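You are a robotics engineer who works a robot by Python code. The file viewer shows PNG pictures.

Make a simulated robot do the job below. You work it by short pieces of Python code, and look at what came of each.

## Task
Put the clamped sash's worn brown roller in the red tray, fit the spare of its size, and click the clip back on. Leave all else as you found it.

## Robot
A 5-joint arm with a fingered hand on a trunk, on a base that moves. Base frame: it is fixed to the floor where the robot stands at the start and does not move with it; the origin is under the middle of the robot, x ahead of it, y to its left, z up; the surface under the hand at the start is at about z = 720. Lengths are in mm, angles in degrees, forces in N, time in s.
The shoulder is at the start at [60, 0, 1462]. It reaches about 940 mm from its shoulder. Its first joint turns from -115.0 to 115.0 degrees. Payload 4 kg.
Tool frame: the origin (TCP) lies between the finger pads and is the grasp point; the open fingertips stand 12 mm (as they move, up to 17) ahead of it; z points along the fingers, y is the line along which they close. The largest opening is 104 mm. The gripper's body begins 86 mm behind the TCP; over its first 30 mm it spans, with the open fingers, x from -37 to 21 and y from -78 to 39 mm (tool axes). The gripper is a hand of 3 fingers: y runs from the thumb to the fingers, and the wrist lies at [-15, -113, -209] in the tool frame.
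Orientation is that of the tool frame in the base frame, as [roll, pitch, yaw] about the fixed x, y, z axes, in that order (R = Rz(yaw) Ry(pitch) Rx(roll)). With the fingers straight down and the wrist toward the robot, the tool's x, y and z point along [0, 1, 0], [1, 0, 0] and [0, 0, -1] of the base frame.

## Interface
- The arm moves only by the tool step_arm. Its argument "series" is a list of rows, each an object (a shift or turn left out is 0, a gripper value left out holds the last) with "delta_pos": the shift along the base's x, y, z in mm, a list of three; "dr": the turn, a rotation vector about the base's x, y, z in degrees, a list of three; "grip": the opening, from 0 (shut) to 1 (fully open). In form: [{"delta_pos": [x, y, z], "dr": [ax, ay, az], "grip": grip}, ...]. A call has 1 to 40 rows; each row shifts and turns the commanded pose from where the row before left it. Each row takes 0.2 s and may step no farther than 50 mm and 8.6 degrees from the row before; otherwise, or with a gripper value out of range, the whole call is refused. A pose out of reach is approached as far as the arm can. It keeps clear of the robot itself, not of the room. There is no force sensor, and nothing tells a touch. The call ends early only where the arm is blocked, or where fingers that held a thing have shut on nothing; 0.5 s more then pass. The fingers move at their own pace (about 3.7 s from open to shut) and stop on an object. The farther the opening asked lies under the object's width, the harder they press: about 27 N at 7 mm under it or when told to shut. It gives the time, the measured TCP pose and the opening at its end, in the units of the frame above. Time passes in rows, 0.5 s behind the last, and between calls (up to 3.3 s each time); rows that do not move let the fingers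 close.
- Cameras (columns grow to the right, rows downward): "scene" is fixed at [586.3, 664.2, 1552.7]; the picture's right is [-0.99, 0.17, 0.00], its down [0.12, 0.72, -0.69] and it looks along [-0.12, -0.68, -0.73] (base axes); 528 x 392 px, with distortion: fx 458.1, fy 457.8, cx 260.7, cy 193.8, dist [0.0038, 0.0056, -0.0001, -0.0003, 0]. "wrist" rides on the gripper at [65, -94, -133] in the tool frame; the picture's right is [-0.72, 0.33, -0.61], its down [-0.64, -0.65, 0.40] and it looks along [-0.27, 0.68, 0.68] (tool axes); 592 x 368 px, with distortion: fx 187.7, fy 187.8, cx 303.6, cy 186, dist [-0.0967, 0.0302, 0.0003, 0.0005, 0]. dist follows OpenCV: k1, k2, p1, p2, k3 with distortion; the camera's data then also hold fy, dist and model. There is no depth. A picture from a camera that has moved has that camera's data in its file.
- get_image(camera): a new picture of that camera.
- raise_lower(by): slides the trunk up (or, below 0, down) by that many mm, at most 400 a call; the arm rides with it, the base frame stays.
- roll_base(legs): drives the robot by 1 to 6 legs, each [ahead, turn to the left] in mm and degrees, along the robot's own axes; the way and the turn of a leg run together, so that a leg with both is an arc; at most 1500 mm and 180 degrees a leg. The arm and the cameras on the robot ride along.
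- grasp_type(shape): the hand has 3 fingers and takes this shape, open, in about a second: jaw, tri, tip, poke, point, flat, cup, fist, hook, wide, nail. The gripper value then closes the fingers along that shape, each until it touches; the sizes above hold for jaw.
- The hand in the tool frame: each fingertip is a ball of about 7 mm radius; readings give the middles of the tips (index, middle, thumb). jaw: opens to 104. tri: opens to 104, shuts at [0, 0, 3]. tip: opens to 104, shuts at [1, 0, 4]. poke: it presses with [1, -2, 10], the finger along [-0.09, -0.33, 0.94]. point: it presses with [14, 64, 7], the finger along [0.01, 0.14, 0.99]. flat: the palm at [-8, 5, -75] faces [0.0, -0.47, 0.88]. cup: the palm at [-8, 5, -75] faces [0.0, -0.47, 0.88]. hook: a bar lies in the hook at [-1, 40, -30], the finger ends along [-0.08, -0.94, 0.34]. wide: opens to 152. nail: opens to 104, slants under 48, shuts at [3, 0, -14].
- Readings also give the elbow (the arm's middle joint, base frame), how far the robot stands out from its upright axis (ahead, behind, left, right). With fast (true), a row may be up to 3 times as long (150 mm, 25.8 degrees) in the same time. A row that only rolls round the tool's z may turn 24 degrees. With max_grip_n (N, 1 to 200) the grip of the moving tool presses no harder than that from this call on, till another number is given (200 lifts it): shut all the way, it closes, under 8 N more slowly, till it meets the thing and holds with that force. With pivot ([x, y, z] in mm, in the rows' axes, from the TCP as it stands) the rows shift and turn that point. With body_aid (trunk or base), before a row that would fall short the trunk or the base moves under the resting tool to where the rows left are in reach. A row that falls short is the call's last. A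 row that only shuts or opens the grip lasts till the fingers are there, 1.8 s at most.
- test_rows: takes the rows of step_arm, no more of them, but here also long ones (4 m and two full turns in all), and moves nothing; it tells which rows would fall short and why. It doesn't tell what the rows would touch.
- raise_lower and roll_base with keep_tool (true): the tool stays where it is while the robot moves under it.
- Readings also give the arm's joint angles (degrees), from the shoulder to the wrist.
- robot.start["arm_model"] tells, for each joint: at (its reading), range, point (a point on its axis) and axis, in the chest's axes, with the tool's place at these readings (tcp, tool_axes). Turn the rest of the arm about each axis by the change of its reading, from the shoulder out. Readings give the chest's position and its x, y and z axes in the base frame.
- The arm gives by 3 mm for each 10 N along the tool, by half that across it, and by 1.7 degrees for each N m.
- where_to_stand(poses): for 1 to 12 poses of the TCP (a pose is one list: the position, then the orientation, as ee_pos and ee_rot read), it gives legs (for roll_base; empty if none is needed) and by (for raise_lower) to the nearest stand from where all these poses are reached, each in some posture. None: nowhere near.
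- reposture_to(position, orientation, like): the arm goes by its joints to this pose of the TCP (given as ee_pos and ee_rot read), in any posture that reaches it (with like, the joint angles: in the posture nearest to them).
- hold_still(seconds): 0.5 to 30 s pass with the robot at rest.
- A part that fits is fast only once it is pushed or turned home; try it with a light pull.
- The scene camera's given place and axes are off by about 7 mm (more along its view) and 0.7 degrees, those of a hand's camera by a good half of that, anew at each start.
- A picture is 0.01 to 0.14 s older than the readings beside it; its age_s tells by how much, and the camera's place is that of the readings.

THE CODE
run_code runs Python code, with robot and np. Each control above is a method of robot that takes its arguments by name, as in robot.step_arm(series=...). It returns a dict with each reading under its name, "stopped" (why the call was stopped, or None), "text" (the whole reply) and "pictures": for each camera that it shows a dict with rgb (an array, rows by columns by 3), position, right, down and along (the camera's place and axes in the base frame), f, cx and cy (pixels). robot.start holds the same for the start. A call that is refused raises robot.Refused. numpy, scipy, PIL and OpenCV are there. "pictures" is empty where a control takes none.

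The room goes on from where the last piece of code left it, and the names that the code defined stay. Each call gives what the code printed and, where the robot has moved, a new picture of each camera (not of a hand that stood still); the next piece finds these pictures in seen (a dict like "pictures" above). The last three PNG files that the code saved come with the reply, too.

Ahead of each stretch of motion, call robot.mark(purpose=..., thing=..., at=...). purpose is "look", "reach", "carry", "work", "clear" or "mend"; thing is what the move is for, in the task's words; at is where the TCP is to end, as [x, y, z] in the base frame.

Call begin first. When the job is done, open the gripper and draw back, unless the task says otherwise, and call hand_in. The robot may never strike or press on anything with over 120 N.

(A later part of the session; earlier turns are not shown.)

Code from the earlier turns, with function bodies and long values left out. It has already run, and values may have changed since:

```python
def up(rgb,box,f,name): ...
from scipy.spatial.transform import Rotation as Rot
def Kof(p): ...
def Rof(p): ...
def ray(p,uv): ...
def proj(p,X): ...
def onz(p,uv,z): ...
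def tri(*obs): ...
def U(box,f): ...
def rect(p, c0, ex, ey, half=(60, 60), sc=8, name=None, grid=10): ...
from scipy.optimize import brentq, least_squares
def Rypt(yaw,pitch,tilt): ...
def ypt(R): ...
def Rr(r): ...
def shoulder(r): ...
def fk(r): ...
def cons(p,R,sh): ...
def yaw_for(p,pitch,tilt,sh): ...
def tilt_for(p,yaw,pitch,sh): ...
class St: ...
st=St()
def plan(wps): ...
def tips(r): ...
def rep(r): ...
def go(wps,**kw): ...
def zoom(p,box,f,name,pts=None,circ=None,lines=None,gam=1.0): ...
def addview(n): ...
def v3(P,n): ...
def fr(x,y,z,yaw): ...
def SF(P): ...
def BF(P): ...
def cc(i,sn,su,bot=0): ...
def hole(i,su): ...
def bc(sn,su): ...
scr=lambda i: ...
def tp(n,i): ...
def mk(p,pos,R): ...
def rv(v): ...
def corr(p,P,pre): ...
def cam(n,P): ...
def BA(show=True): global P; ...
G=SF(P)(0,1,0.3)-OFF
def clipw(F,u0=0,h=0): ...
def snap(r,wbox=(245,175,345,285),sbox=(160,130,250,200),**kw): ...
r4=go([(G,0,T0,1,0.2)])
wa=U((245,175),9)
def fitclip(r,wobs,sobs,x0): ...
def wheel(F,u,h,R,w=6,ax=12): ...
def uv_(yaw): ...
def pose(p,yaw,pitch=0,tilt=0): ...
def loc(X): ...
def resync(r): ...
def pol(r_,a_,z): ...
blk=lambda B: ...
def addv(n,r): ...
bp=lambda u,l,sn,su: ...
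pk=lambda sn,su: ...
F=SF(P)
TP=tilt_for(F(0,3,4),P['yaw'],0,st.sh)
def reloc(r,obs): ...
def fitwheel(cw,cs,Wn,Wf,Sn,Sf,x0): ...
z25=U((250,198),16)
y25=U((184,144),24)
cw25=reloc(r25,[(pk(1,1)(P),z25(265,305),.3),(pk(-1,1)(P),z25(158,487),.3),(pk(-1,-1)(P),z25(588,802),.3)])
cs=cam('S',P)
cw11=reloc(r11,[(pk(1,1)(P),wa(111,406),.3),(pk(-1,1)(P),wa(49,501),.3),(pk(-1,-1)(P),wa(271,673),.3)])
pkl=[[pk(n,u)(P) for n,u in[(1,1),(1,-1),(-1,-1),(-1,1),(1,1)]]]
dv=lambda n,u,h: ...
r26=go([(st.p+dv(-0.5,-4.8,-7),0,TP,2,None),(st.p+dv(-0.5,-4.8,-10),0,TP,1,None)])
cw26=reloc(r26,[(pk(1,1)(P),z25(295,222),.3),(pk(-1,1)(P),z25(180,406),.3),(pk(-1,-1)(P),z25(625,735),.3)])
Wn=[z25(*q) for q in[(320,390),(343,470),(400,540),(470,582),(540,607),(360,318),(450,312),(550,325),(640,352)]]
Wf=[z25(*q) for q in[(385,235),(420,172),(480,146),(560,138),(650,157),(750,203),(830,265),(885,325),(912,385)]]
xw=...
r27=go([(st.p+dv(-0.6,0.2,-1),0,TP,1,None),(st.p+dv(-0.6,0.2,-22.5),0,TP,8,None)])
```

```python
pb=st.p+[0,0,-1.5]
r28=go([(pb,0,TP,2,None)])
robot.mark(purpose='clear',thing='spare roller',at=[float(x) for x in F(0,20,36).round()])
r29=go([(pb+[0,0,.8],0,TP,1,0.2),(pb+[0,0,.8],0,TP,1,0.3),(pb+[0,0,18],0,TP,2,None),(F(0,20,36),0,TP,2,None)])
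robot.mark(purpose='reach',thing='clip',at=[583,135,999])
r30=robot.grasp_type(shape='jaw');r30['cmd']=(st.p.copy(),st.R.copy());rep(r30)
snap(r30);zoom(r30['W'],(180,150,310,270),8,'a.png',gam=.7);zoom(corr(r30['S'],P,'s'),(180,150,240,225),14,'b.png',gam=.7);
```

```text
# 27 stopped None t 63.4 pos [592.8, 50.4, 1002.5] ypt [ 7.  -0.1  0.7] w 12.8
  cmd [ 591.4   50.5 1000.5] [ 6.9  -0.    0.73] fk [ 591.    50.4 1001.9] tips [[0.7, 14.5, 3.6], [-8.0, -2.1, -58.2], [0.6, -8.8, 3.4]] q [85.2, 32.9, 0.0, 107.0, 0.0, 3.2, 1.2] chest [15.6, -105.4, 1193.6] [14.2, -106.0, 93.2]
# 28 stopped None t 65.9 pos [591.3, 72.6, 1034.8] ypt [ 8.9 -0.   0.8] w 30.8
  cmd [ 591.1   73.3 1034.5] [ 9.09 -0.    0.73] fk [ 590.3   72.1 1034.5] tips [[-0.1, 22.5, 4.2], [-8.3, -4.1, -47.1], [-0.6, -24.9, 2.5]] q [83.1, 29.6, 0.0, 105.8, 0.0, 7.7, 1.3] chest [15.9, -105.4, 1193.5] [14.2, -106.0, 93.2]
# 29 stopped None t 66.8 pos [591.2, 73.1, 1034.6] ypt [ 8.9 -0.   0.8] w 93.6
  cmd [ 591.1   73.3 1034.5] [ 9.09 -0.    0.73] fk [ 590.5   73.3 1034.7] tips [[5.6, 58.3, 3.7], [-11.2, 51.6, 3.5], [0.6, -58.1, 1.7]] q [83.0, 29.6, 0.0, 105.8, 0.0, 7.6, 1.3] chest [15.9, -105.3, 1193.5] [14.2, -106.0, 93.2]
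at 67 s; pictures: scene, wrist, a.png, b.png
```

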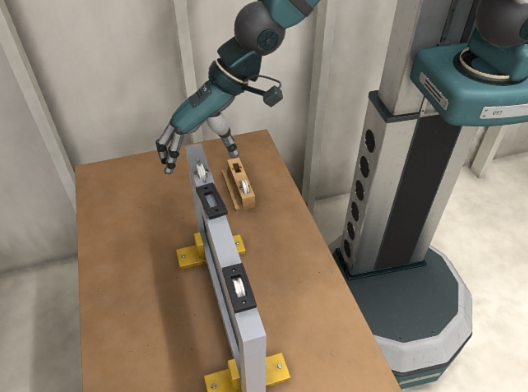

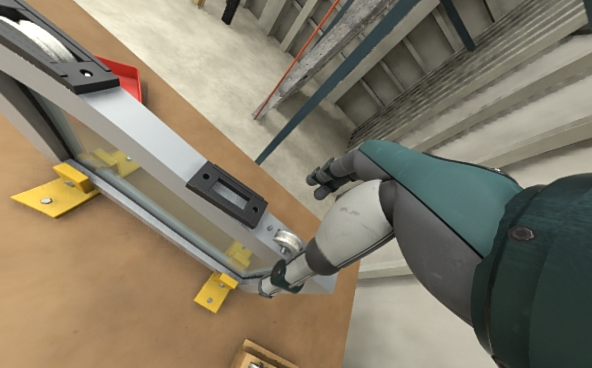

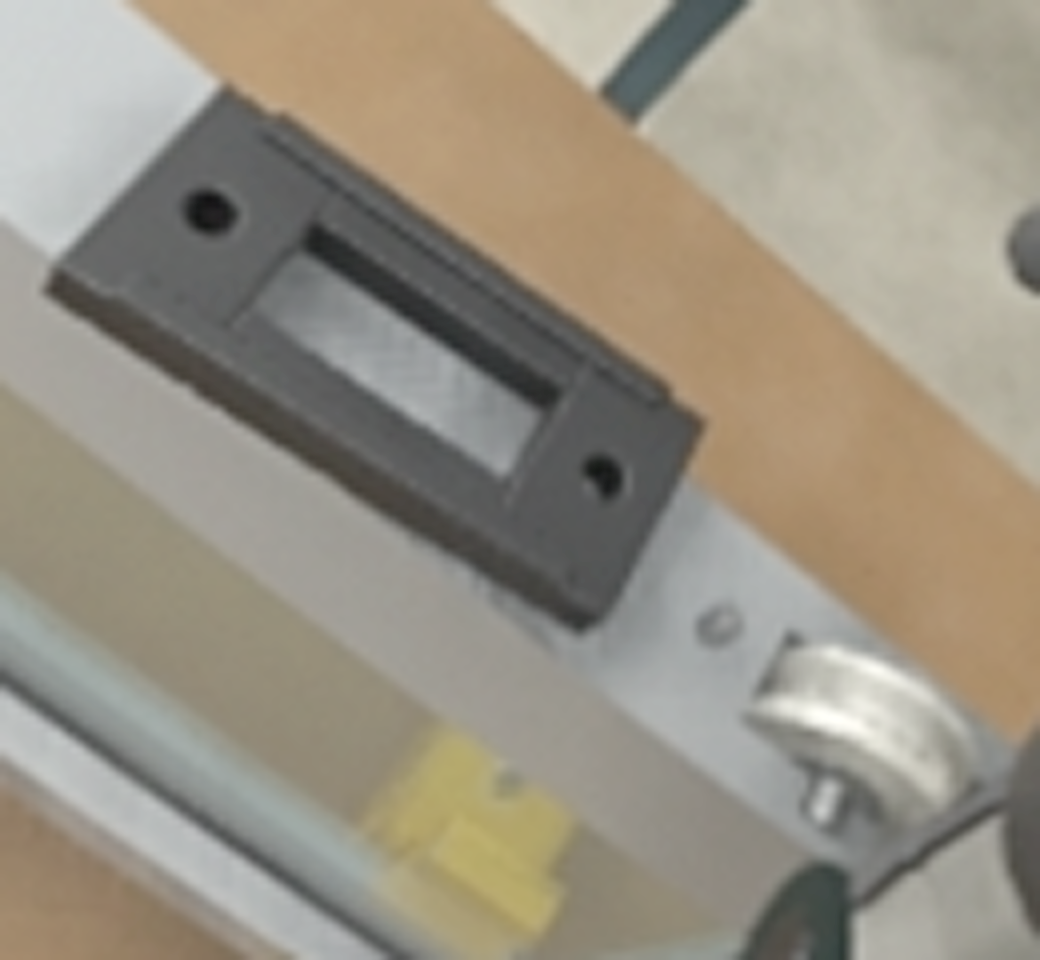

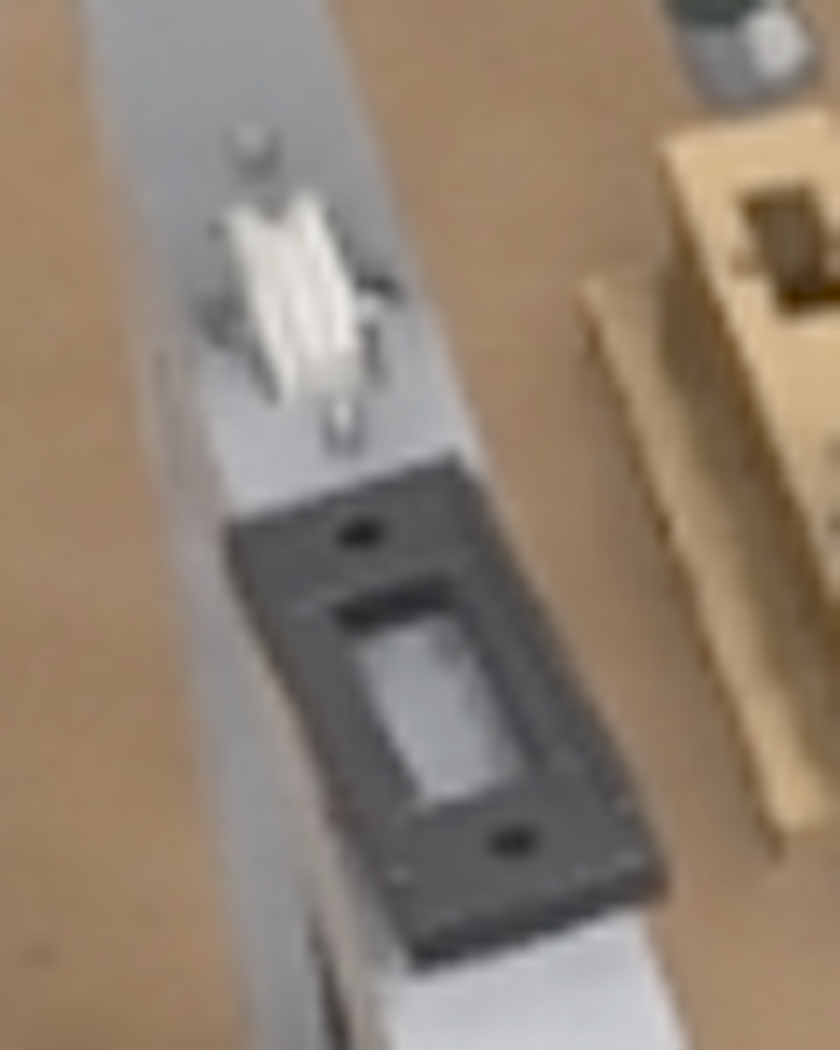

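```python
def fitclip2(cw,wobs,sobs,x0,flat=False):
    L,Wd,T,H=P['L']/2,P['Wd']/2,P['T'],P['H']
    def pt(k): return np.array([0,k[1]*H,0]) if k[0]=='h' else np.array([k[0]*Wd,k[1]*L,-k[2]*T])
    def X(x,k): return F(*(x[:3]+Rot.from_euler('ZYX',[x[3],-x[4],x[5]],degrees=True).as_matrix()@pt(k)))
    def f(x): return np.concatenate([(proj(cw,X(x,k))[0]-uv)/(.2 if k[0]=='h' else .35) for k,uv in wobs]+[(proj(cs,X(x,k))[0]-uv)/(.2 if k[0]=='h' else .35) for k,uv in sobs]+([x[[2,4,5]]/.05] if flat else []))
    so=least_squares(f,x0);sd=np.sqrt(np.diag(np.linalg.inv(so.jac.T@so.jac)));print('n,u,h',so.x[:3].round(2),'ypt',so.x[3:].round(2),'sd',sd.round(2),'rms',np.sqrt((so.fun**2).mean()).round(2))
    return so.x,[[X(so.x,(n,u,d)) for n,u in[(1,1),(1,-1),(-1,-1),(-1,1),(1,1)]] for d in(0,1)]
z30=U((180,150),8);y30=U((180,150),14)
cw30=reloc(r30,[(pk(1,1)(P),z30(791,627),.4),(pk(-1,1)(P),z30(738,715),.5)])
xc,Lc=fitclip2(cw30,[(('h',1),z30(211,211)),(('h',-1),z30(603,476)),((1,1,0),z30(228,83)),((1,-1,0),z30(709,425)),((-1,1,1),z30(42,292)),((-1,-1,1),z30(580,637))],
 [(('h',1),y30(511,843)),(('h',-1),y30(360,533)),((1,-1,0),y30(220,527)),((-1,-1,0),y30(456,452)),((1,1,1),y30(415,975)),((-1,1,1),y30(670,897))],[0,83,0,8,0,0],flat=True)
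GC=F(xc[0],xc[1]+1,0.3);TC=tilt_for(GC,P['yaw']+xc[3],0,st.sh);print(GC,TC,tilt_for(F(0,1,0),P['yaw'],0,st.sh))
r4['cmd']=(G,None)
cw4=reloc(r4,[(cc(2,-1,1,1)(P),wa(113,342),.4),(cc(2,1,1)(P),wa(305,90),.4),(hole(2,1)(P),wa(299,257),.3)])
```

```text
tcp by sight [ 591.    72.5 1035. ] loc [-0.2 19.2 36.5] minus cmd [-0.1 -0.8  0.5] res [-0.   0.1  0.8  0.2  0.3 -1.1  0.4 -0.1 -0.   0. ]
n,u,h [-5.00e-01  8.06e+01  1.00e-02] ypt [ 6.24 -0.    0.  ] sd [0.1  0.1  0.05 0.17 0.05 0.05] rms 0.84
[582.62896879 134.29904516 998.78583018] 1.6729359337155505 0.5967560847108232
tcp by sight [593.6  52.8 998.9] loc [-0.2 -0.7  0.4] minus cmd [ 0.8 -0.4 -0.4] res [-0.3  0.3 -0.4  0.   1.  -0.   0.1 -1.3  0.5  0.   0.   0.1]
at 67 s; pictures: none, as the robot has not moved
```

```python
GC=F(xc[0],xc[1]+2,0.5);TC=1.0
robot.mark(purpose='reach',thing='clip',at=[float(x) for x in GC.round()])
r31=go([(F(-0.5,72,32),0,TC,4,0.42),(GC+[0,0,16],0,TC,2,None),(GC,0,TC,3,None)],max_grip_n=200)
snap(r31,sbox=(165,155,255,225),lines=Lc);print(tips(r31).round(1))
```

```text
# 30 stopped None t 69.1 pos [582.4, 134.6, 998.6] ypt [14.6 -0.1  1.1] w 43.7
  cmd [582.5 135.3 999. ] [14.73 -0.    1.  ] fk [582.3 135.5 999.4] tips [[5.5, 27.8, 3.9], [-11.5, 29.5, 3.0], [-0.4, -29.7, 3.2]] q [77.0, 34.5, 0.0, 104.6, 0.0, 3.9, 1.8] chest [15.9, -105.3, 1193.6] [14.2, -106.0, 93.2]
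[[607.9 147.  994.8]
 [613.8 131.  995.3]
 [553.7 126.8 995.4]]
at 69 s; pictures: scene, wrist, a.png, b.png
```

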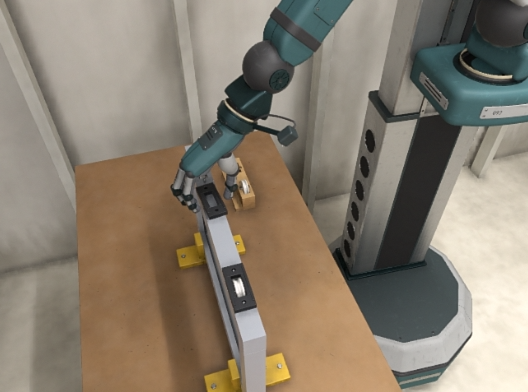

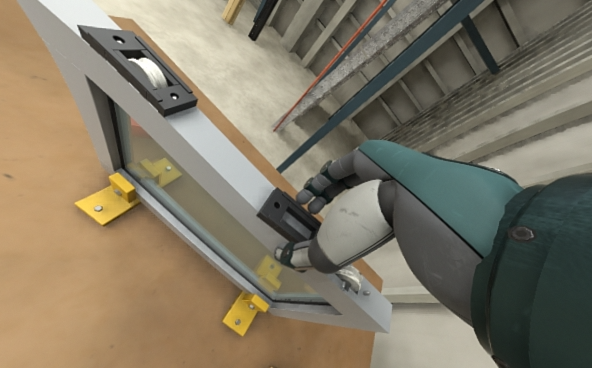

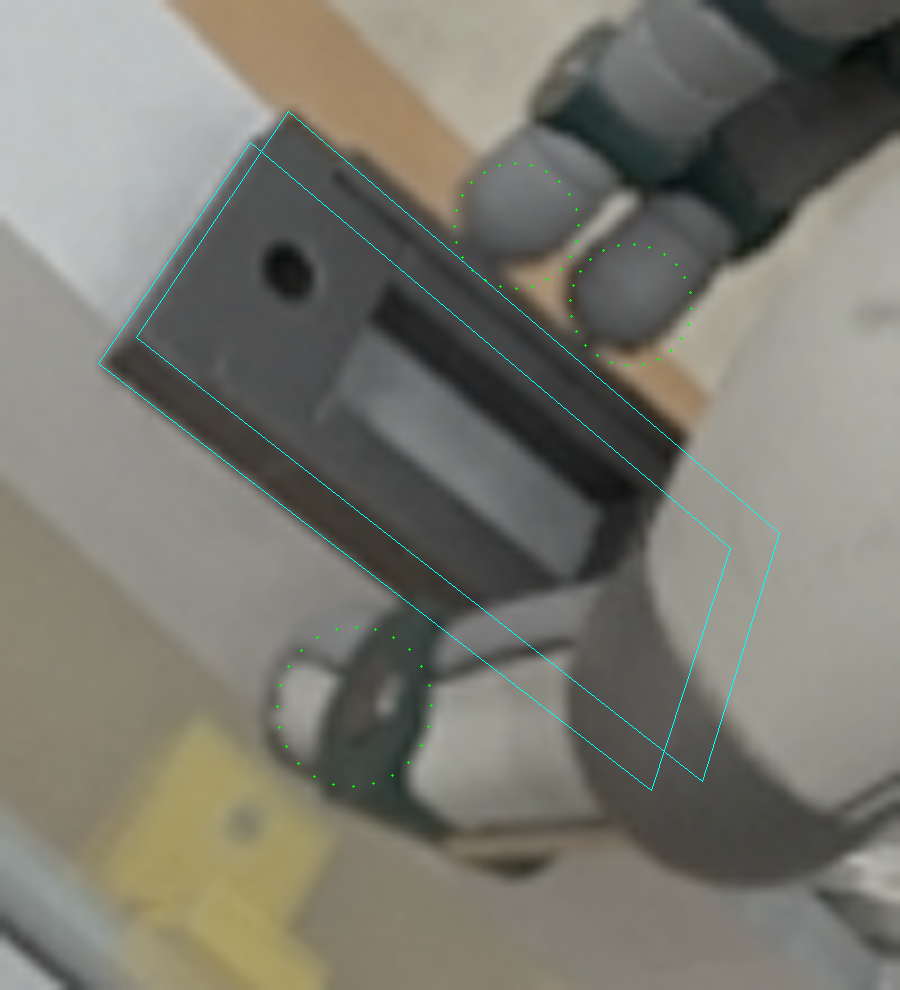

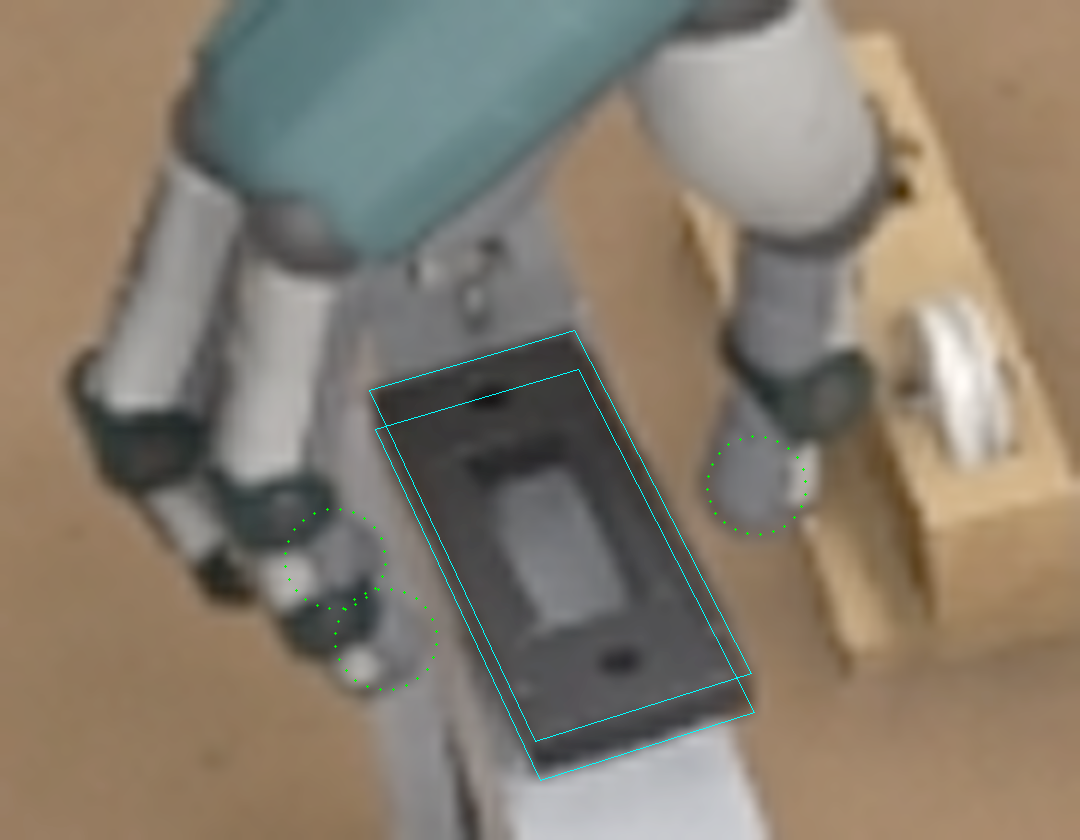

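```python
r32=go([(GC+[0,0,-.4],0,TC,1,None),(GC+[0,0,-.4],0,TC,1,0.2)])
snap(r32,sbox=(165,155,255,225),lines=Lc)
if 24<r32['gripper_width']<32:
    robot.mark(purpose='carry',thing='clip (back over the new roller)',at=[594,55,999])
    r33=go([(GC+[0,0,10],0,TC,2,None),(F(-0.5,72,26),0,TC,2,None),(F(0,10,27),0,TC,3,None),(F(0,2,17),0,TC,2,None)])
    snap(r33);zoom(r33['W'],(248,178,328,248),13,'a.png',gam=.7);zoom(r33['S'],(180,140,225,192),20,'b.png',gam=.7);
```

```text
# 31 stopped None t 70.7 pos [582.4, 134.7, 998.6] ypt [14.6 -0.   1.1] w 25.2
  cmd [582.5 135.3 998.6] [14.73 -0.    1.  ] fk [581.9 135.3 998.5] tips [[5.6, 19.1, 4.2], [-11.2, 20.4, 1.9], [0.3, -20.7, 2.4]] q [77.0, 34.6, 0.0, 104.6, 0.0, 3.9, 1.8] chest [15.8, -105.4, 1193.6] [14.2, -106.0, 93.2]
# 32 stopped None t 73.0 pos [592.7, 55.3, 1015.2] ypt [ 7.2 -0.1  0.9] w 25.9
  cmd [ 593.4   55.4 1015.5] [ 6.96 -0.    1.  ] fk [ 592.3   56.2 1015.1] tips [[7.3, 19.0, 4.3], [-11.2, 20.4, 1.9], [-0.6, -22.4, 2.0]] q [84.7, 31.6, 0.0, 106.4, 0.0, 5.1, 1.6] chest [15.8, -105.2, 1193.5] [14.2, -106.0, 93.2]
at 73 s; pictures: scene, wrist, a.png, b.png
```

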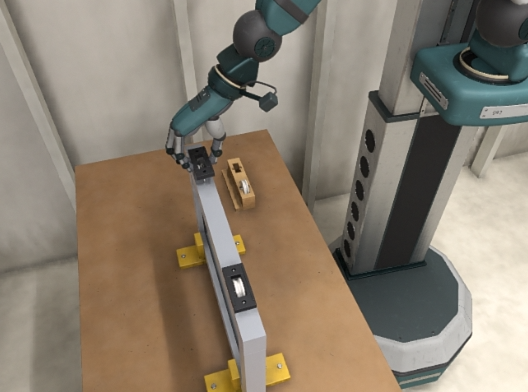

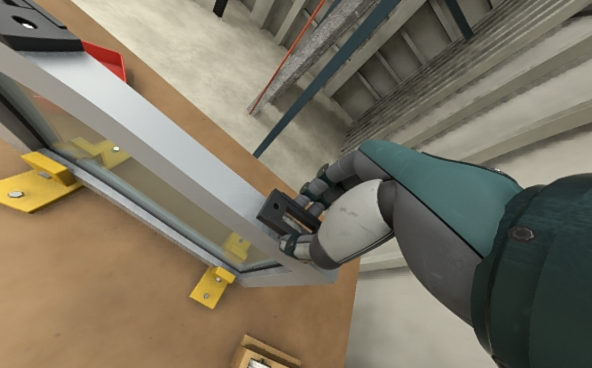

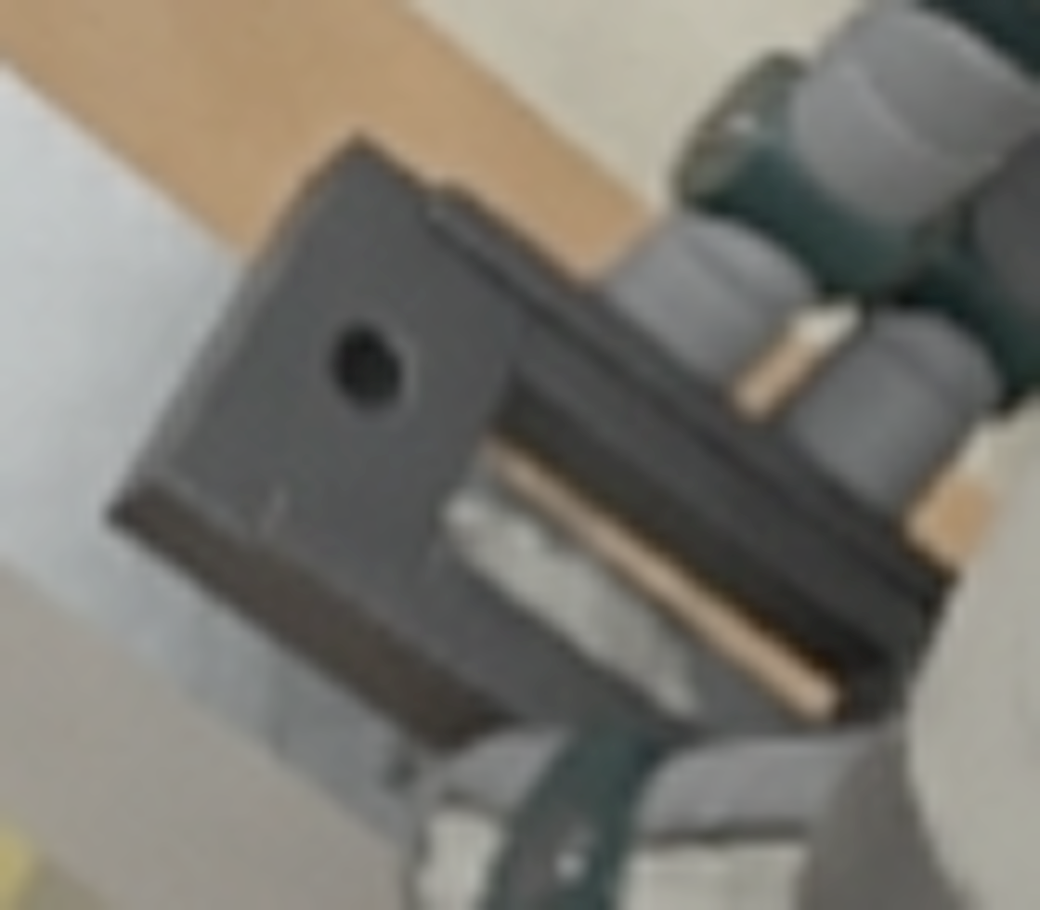

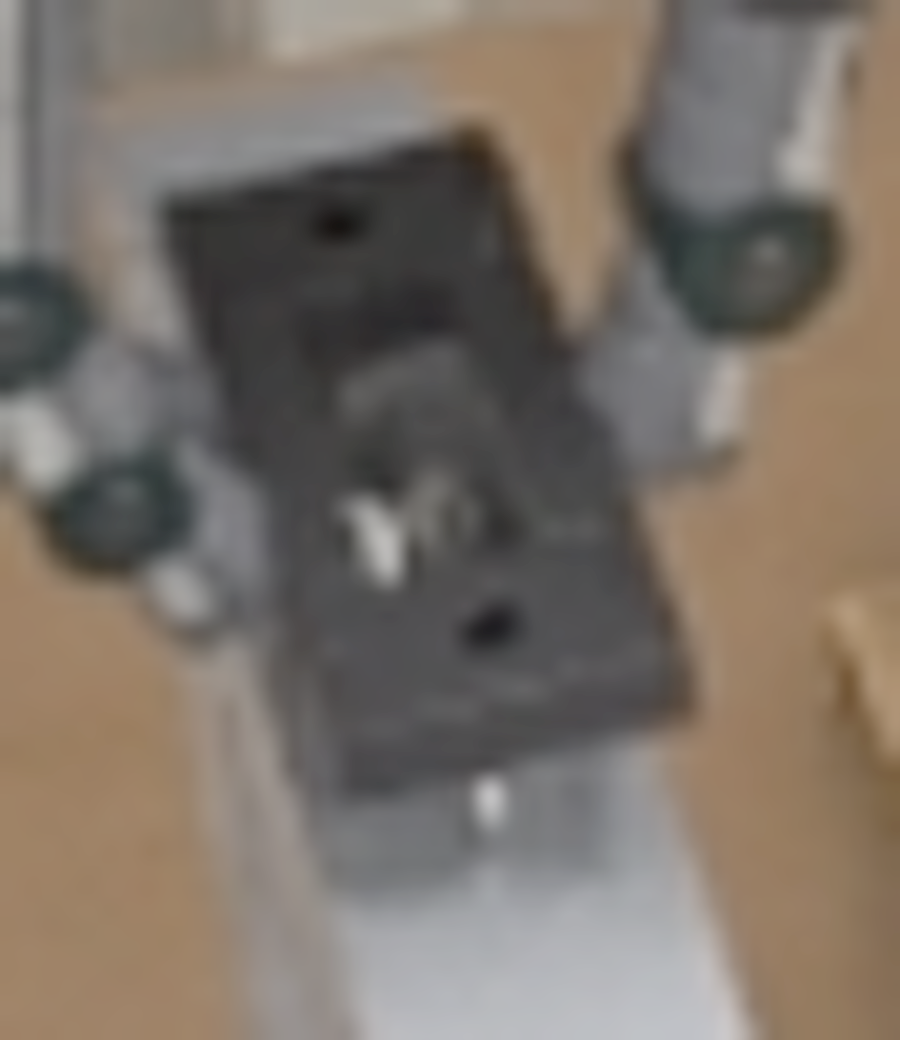

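```python
z33=U((248,178),13);y33=U((180,140),20)
from scipy.ndimage import map_coordinates, gaussian_filter1d
def edge(cm,A,Bp,n=12,span=3):
    # sub-pixel edge points along the projected model line A-B
    out=[];im=cm['rgb'].astype(float)
    for t in np.linspace(0,1,n):
        X=A+(Bp-A)*t;uv=proj(cm,[X,X+(Bp-A)*.01]);tn=uv[1]-uv[0];tn/=np.linalg.norm(tn);nr=np.array([-tn[1],tn[0]])
        ss=np.arange(-span-1,span+1.01,.1);pr=0
        for k in(-1,0,1):
            q=uv[0]+ss[:,None]*nr+k*tn;pr=pr+np.stack([map_coordinates(im[...,c_],[q[:,1],q[:,0]],order=1) for c_ in range(3)],1)
        g=np.linalg.norm(gaussian_filter1d(pr,6,axis=0,order=1),axis=1)[10:-10];i=np.argmax(g)
        out.append((X,uv[0]+ss[10+i]*nr,nr))
    return out
def edges_loc(cm):
    hw=P['Wd']/2;res=[]
    for nm,A,Bp,ax in[('far',F(hw,45,-8),F(hw,70,-8),0),('far2',F(hw,130,-8),F(hw,190,-8),0),('near',F(-hw,12,-8),F(-hw,40,-8),0),('near2',F(-hw,130,-8),F(-hw,190,-8),0),('clip1',F(-10,P['D']-P['L']/2,-8),F(10,P['D']-P['L']/2,-8),1),('end',F(-13,-84,-8),F(-4,-84,-8),1)]:
        v=[loc(onz(cm,q,P['z']-8))[ax] for X,q,nr in edge(cm,A,Bp)];res.append('%s %.2f'%(nm,np.median(v)))
    print(res)
cw33=reloc(r33,[])
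for cm in(cw4,cam('W2',P),cw11,cw25,cw26,cw33): edges_loc(cm)
wo=[(('h',1),z33(366,368)),((1,1,0),z33(358,131)),((-1,1,1),z33(101,516)),((-1,1,0),z33(150,478))]
so_=[(('h',1),y33(490,626)),(('h',-1),y33(337,222)),((1,-1,0),y33(154,202)),((-1,-1,0),y33(486,124)),((1,1,1),y33(345,802)),((-1,1,1),y33(702,716))]
xc,Lc=fitclip2(cw33,wo,so_,[0,0,17,0,0,0])
zoom(cw33,(248,178,328,248),13,'a.png',gam=.7,lines=Lc);zoom(corr(r33['S'],P,'s'),(180,140,225,192),20,'b.png',gam=.7,lines=Lc)
zoom(cw4,(248,178,328,248),13,'c.png',gam=.7,lines=clipw(F));
```

```text
tcp by sight [ 592.5   55.8 1015.2] loc [-0.9  2.5 16.7] minus cmd [-1.   0.4 -0.3] res [0. 0. 0. 0. 0. 0.]
['far 15.40', 'far2 15.10', 'near -16.25', 'near2 -16.90', 'clip1 224.25', 'end -80.00']
['far 16.10', 'far2 15.80', 'near -15.40', 'near2 -16.10', 'clip1 222.20', 'end -79.50']
['far 14.70', 'far2 15.70', 'near -16.20', 'near2 -16.40', 'clip1 222.80', 'end -80.20']
['far 14.80', 'far2 15.85', 'near -16.00', 'near2 -16.20', 'clip1 222.80', 'end -80.05']
['far 18.80', 'far2 15.70', 'near -16.30', 'near2 -16.40', 'clip1 223.00', 'end -80.00']
['far 14.80', 'far2 14.55', 'near -17.15', 'near2 -17.40', 'clip1 222.15', 'end -79.70']
n,u,h [-1.16  0.8  17.35] ypt [ 2.41  0.83 -2.03] sd [0.17 0.16 0.27 0.3  1.   0.42] rms 1.06
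at 73 s; pictures: a.png, b.png, c.png
```

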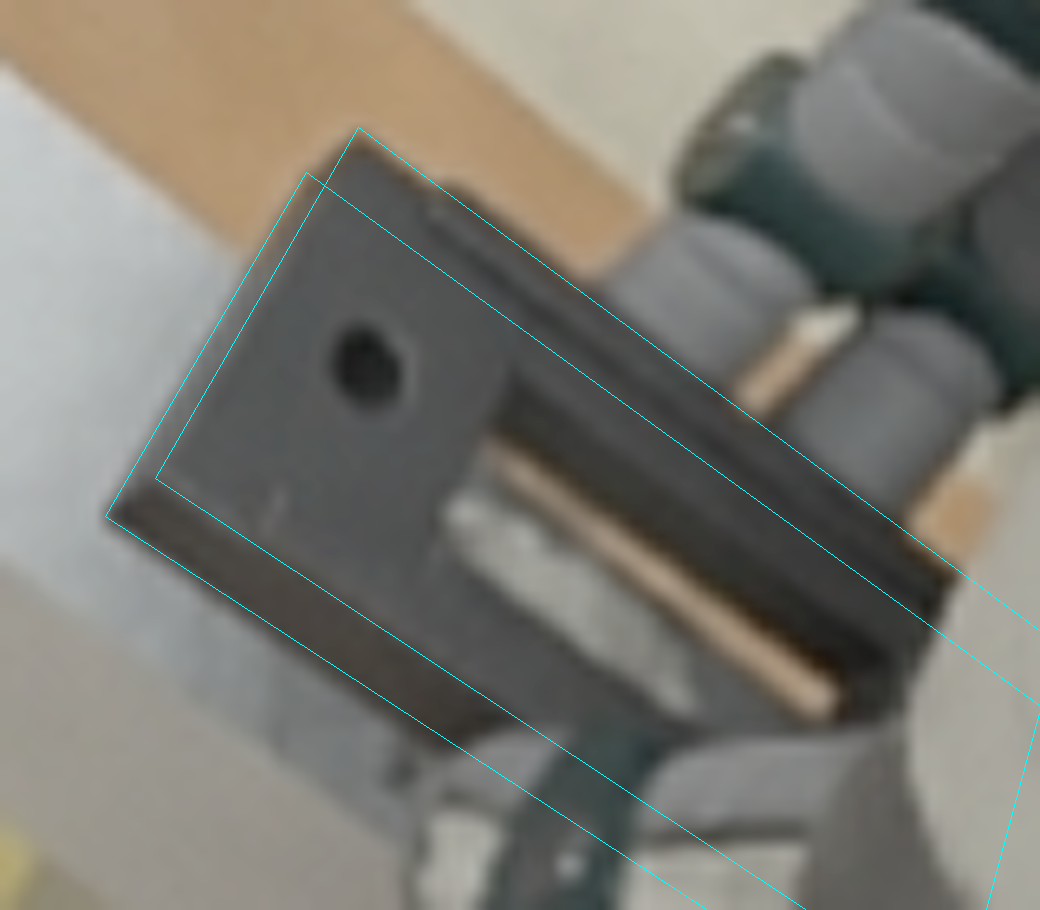

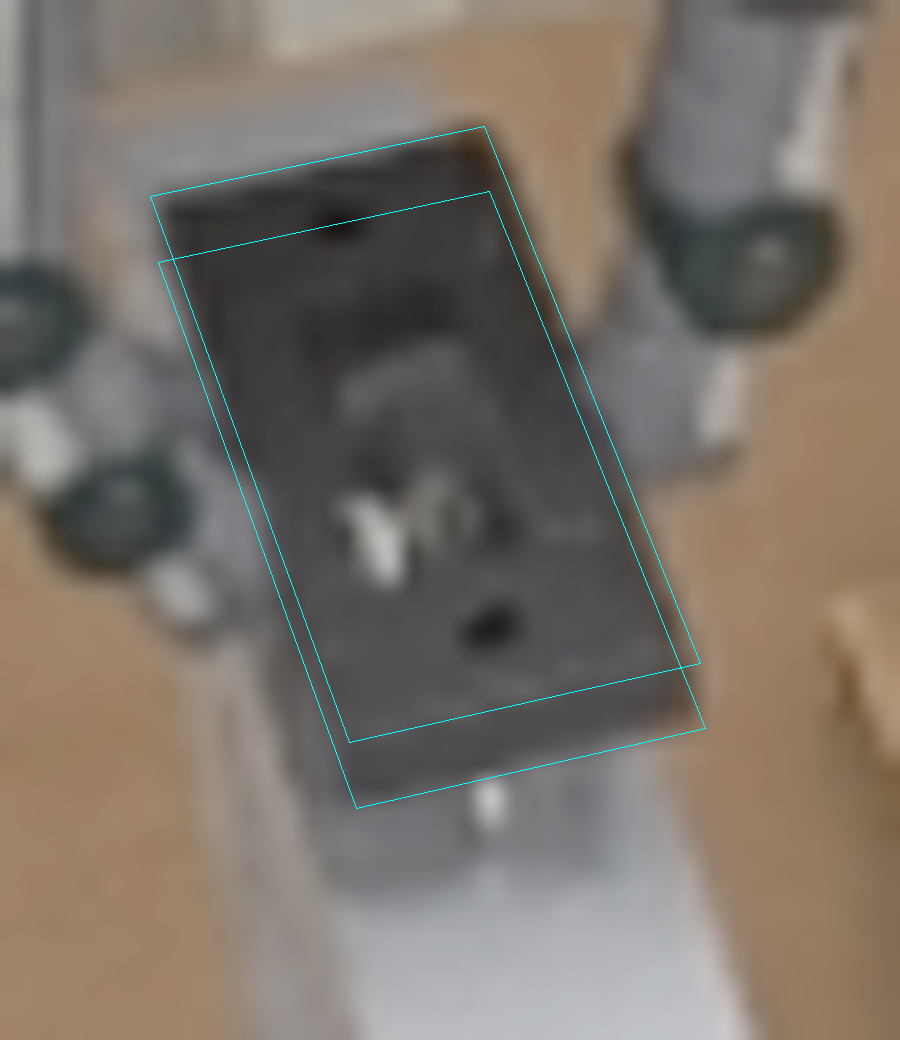

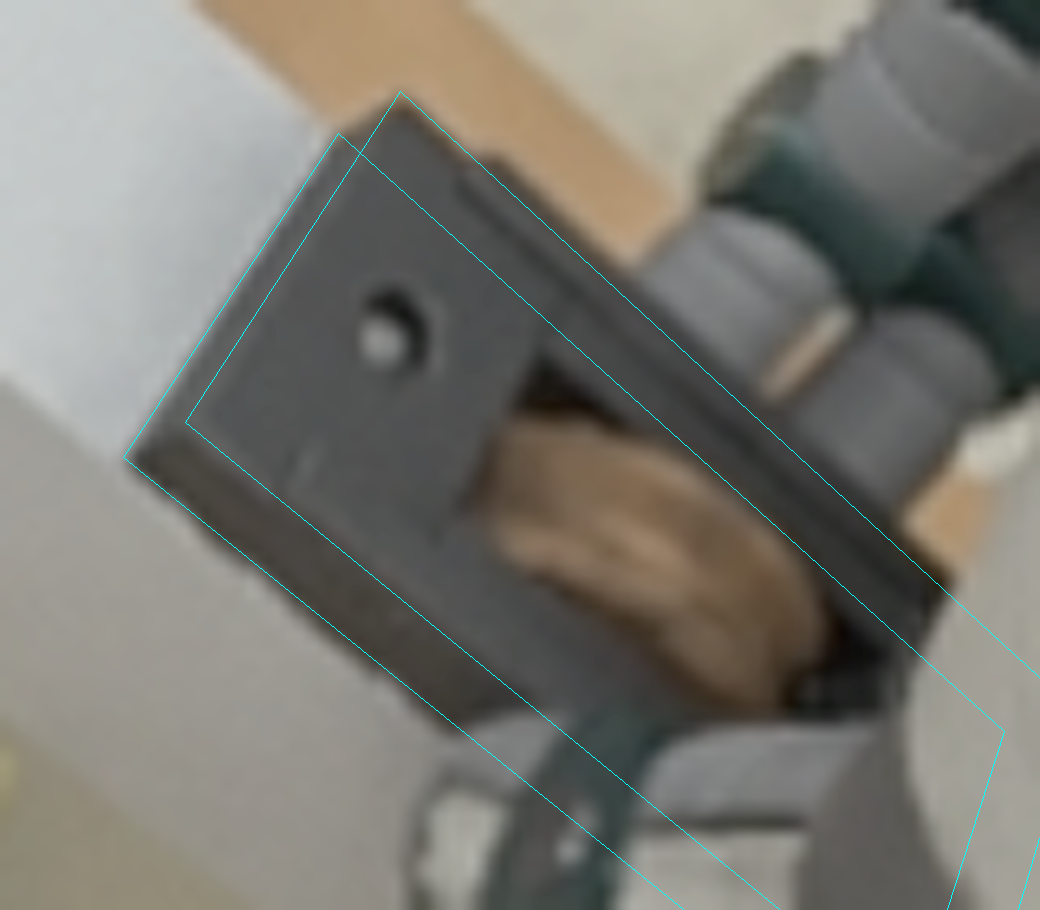

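```python
cw33b=mk(cw33,cw33['position']+dv(0.8,0,-0.1),Rof(cw33));edges_loc(cw33b)
xc,Lc=fitclip2(cw33b,wo,so_,[0,0,17,0,0,0])
TC2=TC+xc[3]/1.33
robot.mark(purpose='work',thing='clip (click it onto its pins)',at=[594,55,997])
r34=go([(st.p+dv(-xc[0],-xc[1],-3),0,TC2,1,None),(st.p+dv(-xc[0],-xc[1],-9.5),0,TC2,2,None)])
snap(r34);zoom(r34['W'],(248,178,328,248),13,'a.png',gam=.7);zoom(r34['S'],(180,140,225,192),20,'b.png',gam=.7)
cw34=reloc(r34,[]);edges_loc(cw34)
```

```text
['far 15.50', 'far2 15.30', 'near -16.40', 'near2 -16.60', 'clip1 222.00', 'end -79.70']
n,u,h [-0.99  0.99 17.72] ypt [ 2.18  0.24 -1.65] sd [0.17 0.16 0.27 0.3  0.99 0.42] rms 0.77
# 33 stopped None t 74.0 pos [593.9, 54.4, 1005.5] ypt [ 4.5 -0.1  2.7] w 25.8
  cmd [ 594.5   54.6 1006. ] [ 4.53 -0.    2.64] fk [ 593.9   54.8 1005.7] tips [[7.3, 19.0, 4.3], [-11.2, 20.3, 3.6], [-0.6, -22.4, 2.0]] q [85.0, 32.8, 0.0, 106.4, 0.0, 3.9, 4.4] chest [15.9, -105.4, 1193.5] [14.2, -106.0, 93.2]
tcp by sight [ 593.9   54.6 1005.6] loc [0.4 1.1 7.1] minus cmd [-0.6  0.1 -0.4] res [-0. -0. -0.  0.  0.  0.]
['far 16.20', 'far2 16.10', 'near -16.00', 'near2 -16.10', 'clip1 223.90', 'end -79.80']
at 74 s; pictures: scene, wrist, a.png, b.png
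```

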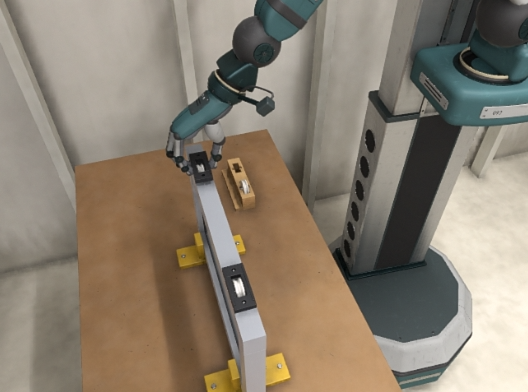

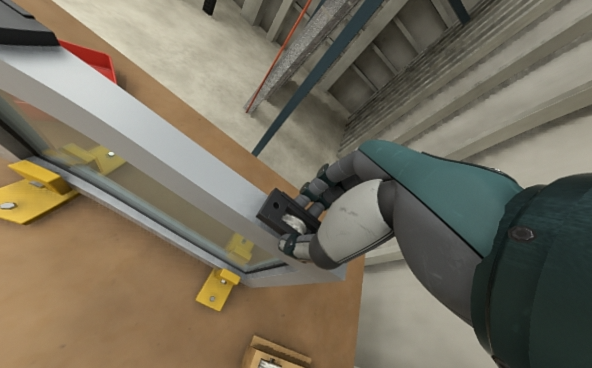

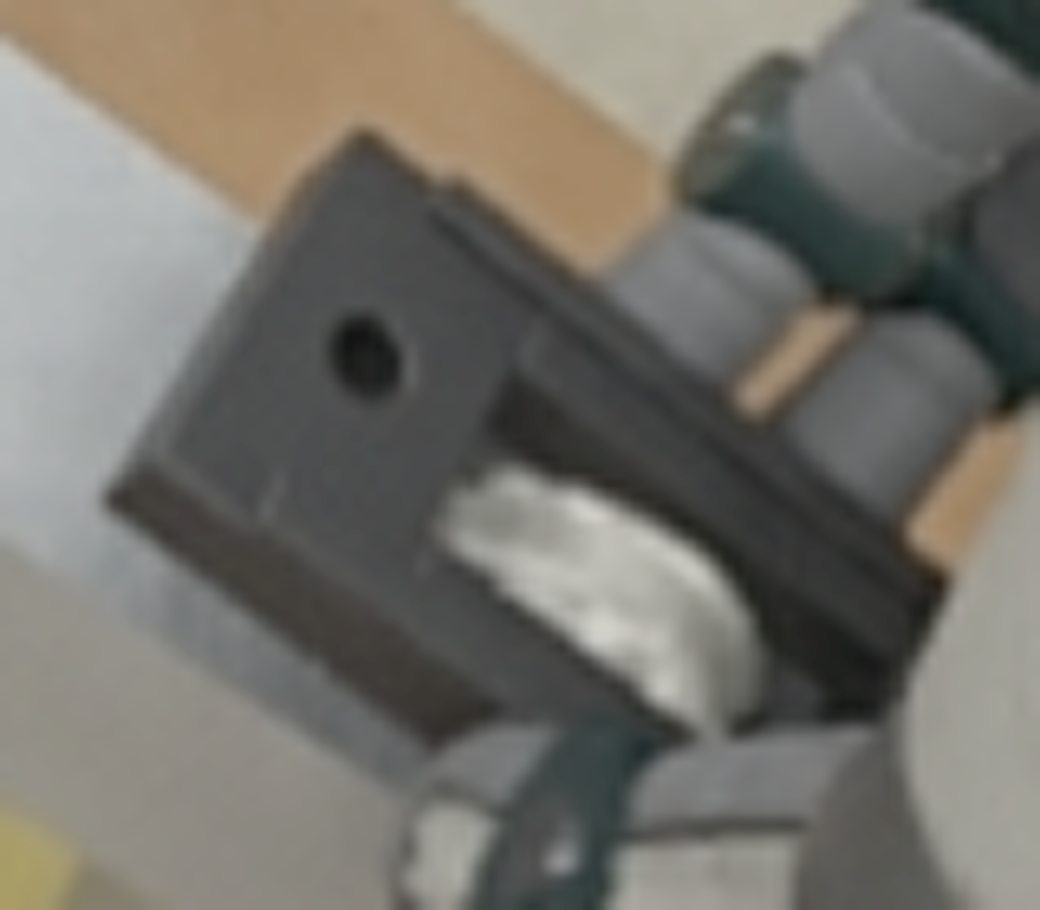

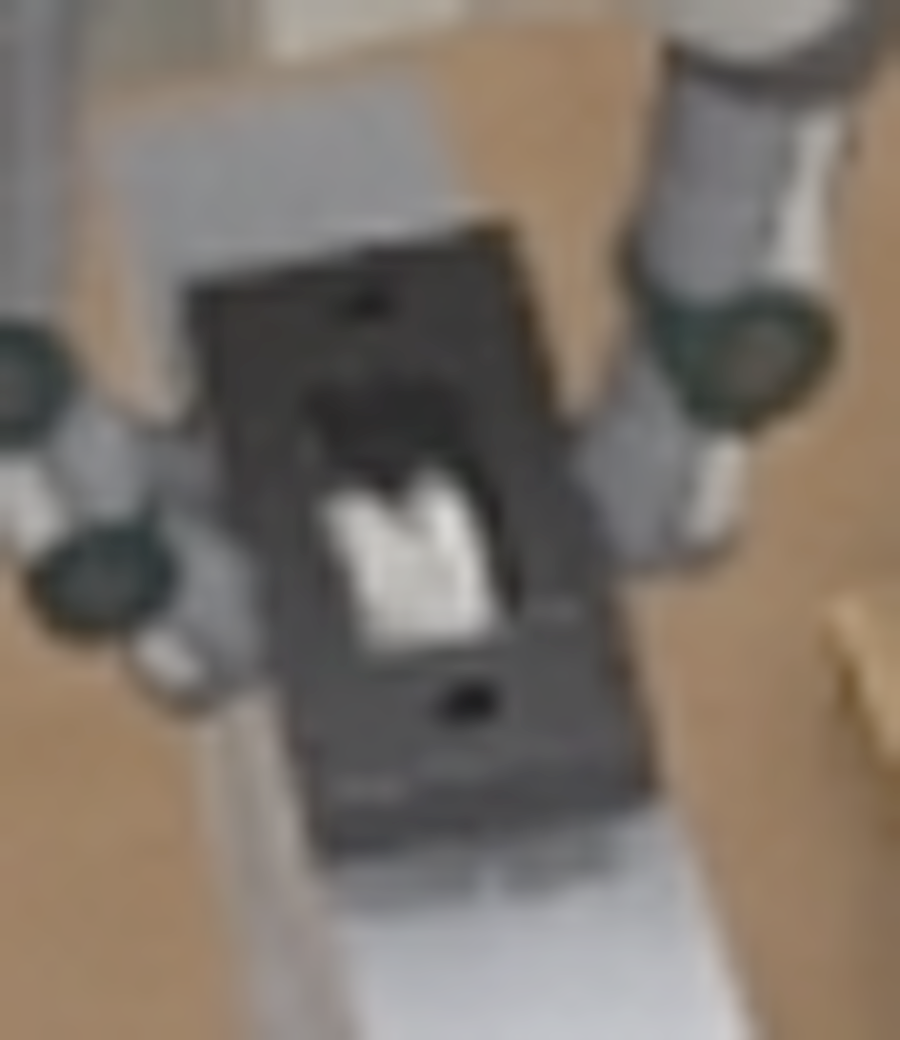

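```python
cw34b=mk(cw34,cw34['position']+dv(-0.4,-0.1,0),Rof(cw34))
wo=[(('h',1),z33(366,356)),((1,1,0),z33(363,123)),((-1,1,1),z33(101,497)),((-1,1,0),z33(150,460))]
so_=[(('h',1),y33(467,703)),(('h',-1),y33(367,303)),((1,-1,0),y33(180,282)),((-1,-1,0),y33(516,220)),((1,1,1),y33(322,873)),((-1,1,1),y33(668,804))]
xc,Lc=fitclip2(cw34b,wo,so_,[0,0,8,0,0,0])
zoom(cw34b,(248,178,328,248),13,'a.png',gam=.7,lines=clipw(F,0,xc[2]));zoom(corr(r34['S'],P,'s'),(180,140,225,192),20,'b.png',gam=.7,lines=clipw(F,0,xc[2]),pts=[F(0,28,xc[2]),F(0,-28,xc[2])])
zoom(corr(r4['S'],P,'s'),(180,140,225,192),20,'c.png',gam=.7,lines=clipw(F,0,0),pts=[F(0,28,0),F(0,-28,0)]);
```

```text
n,u,h [-0.16  0.52  8.14] ypt [-2.1  -0.36  0.6 ] sd [0.17 0.15 0.27 0.29 0.97 0.41] rms 0.56
at 74 s; pictures: a.png, b.png, c.png
```

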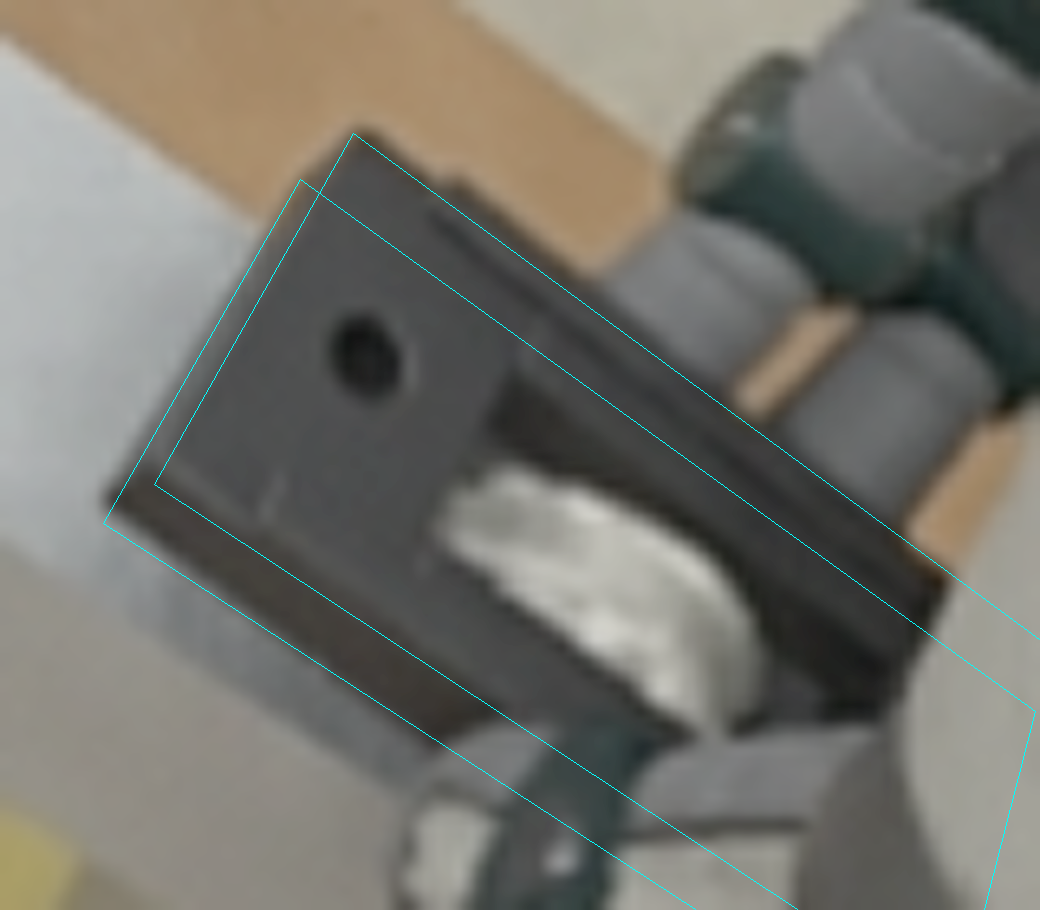

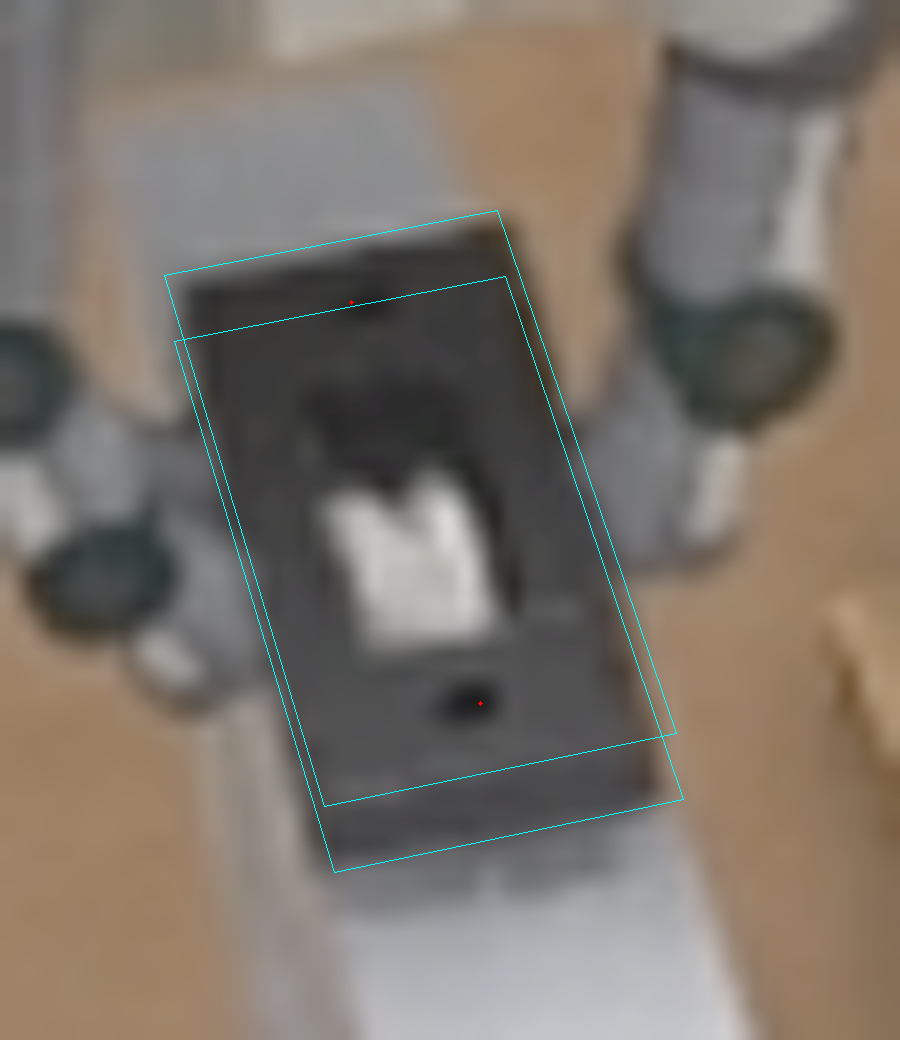

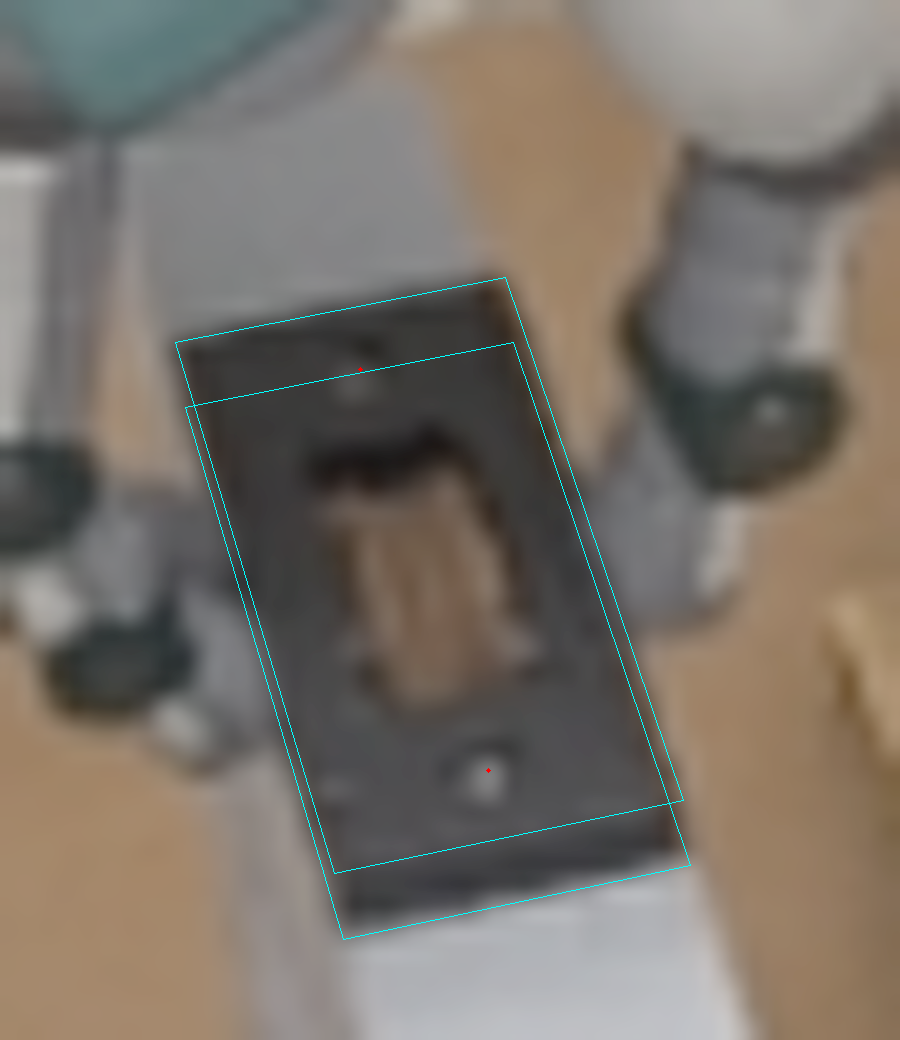

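```python
TC3=TC2-1.4
r35=go([(st.p+dv(0.1,-0.7,-0.7),0,TC3,2,None),(st.p+dv(0.1,-0.7,-5),0,TC3,4,None)])
snap(r35);cw35=reloc(r35,[]);edges_loc(cw35)
zoom(cw35,(248,178,328,248),13,'a.png',gam=.7,lines=clipw(F,0,3));zoom(corr(r35['S'],P,'s'),(180,140,225,192),20,'b.png',gam=.7,lines=clipw(F,0,3),pts=[F(0,28,3),F(0,-28,3)]);
```

```text
# 34 stopped None t 75.4 pos [593.7, 53.7, 1002.5] ypt [ 6.5 -0.1  1.4] w 25.8
  cmd [ 594.7   53.9 1001. ] [ 6.45 -0.    1.24] fk [ 594.7   54.7 1001.4] tips [[7.3, 19.0, 4.3], [-11.2, 20.3, 3.6], [1.4, -22.3, 3.1]] q [84.9, 33.4, 0.0, 106.2, 0.0, 3.4, 2.1] chest [15.8, -105.3, 1193.5] [14.2, -106.0, 93.2]
tcp by sight [ 594.3   54.3 1001.8] loc [0.7 0.7 3.4] minus cmd [-0.4  0.4  0.9] res [-0. -0.  0.  0.  0.  0.]
['far 15.80', 'far2 15.70', 'near -14.85', 'near2 -16.20', 'clip1 222.00', 'end -79.70']
at 75 s; pictures: scene, wrist, a.png, b.png
```

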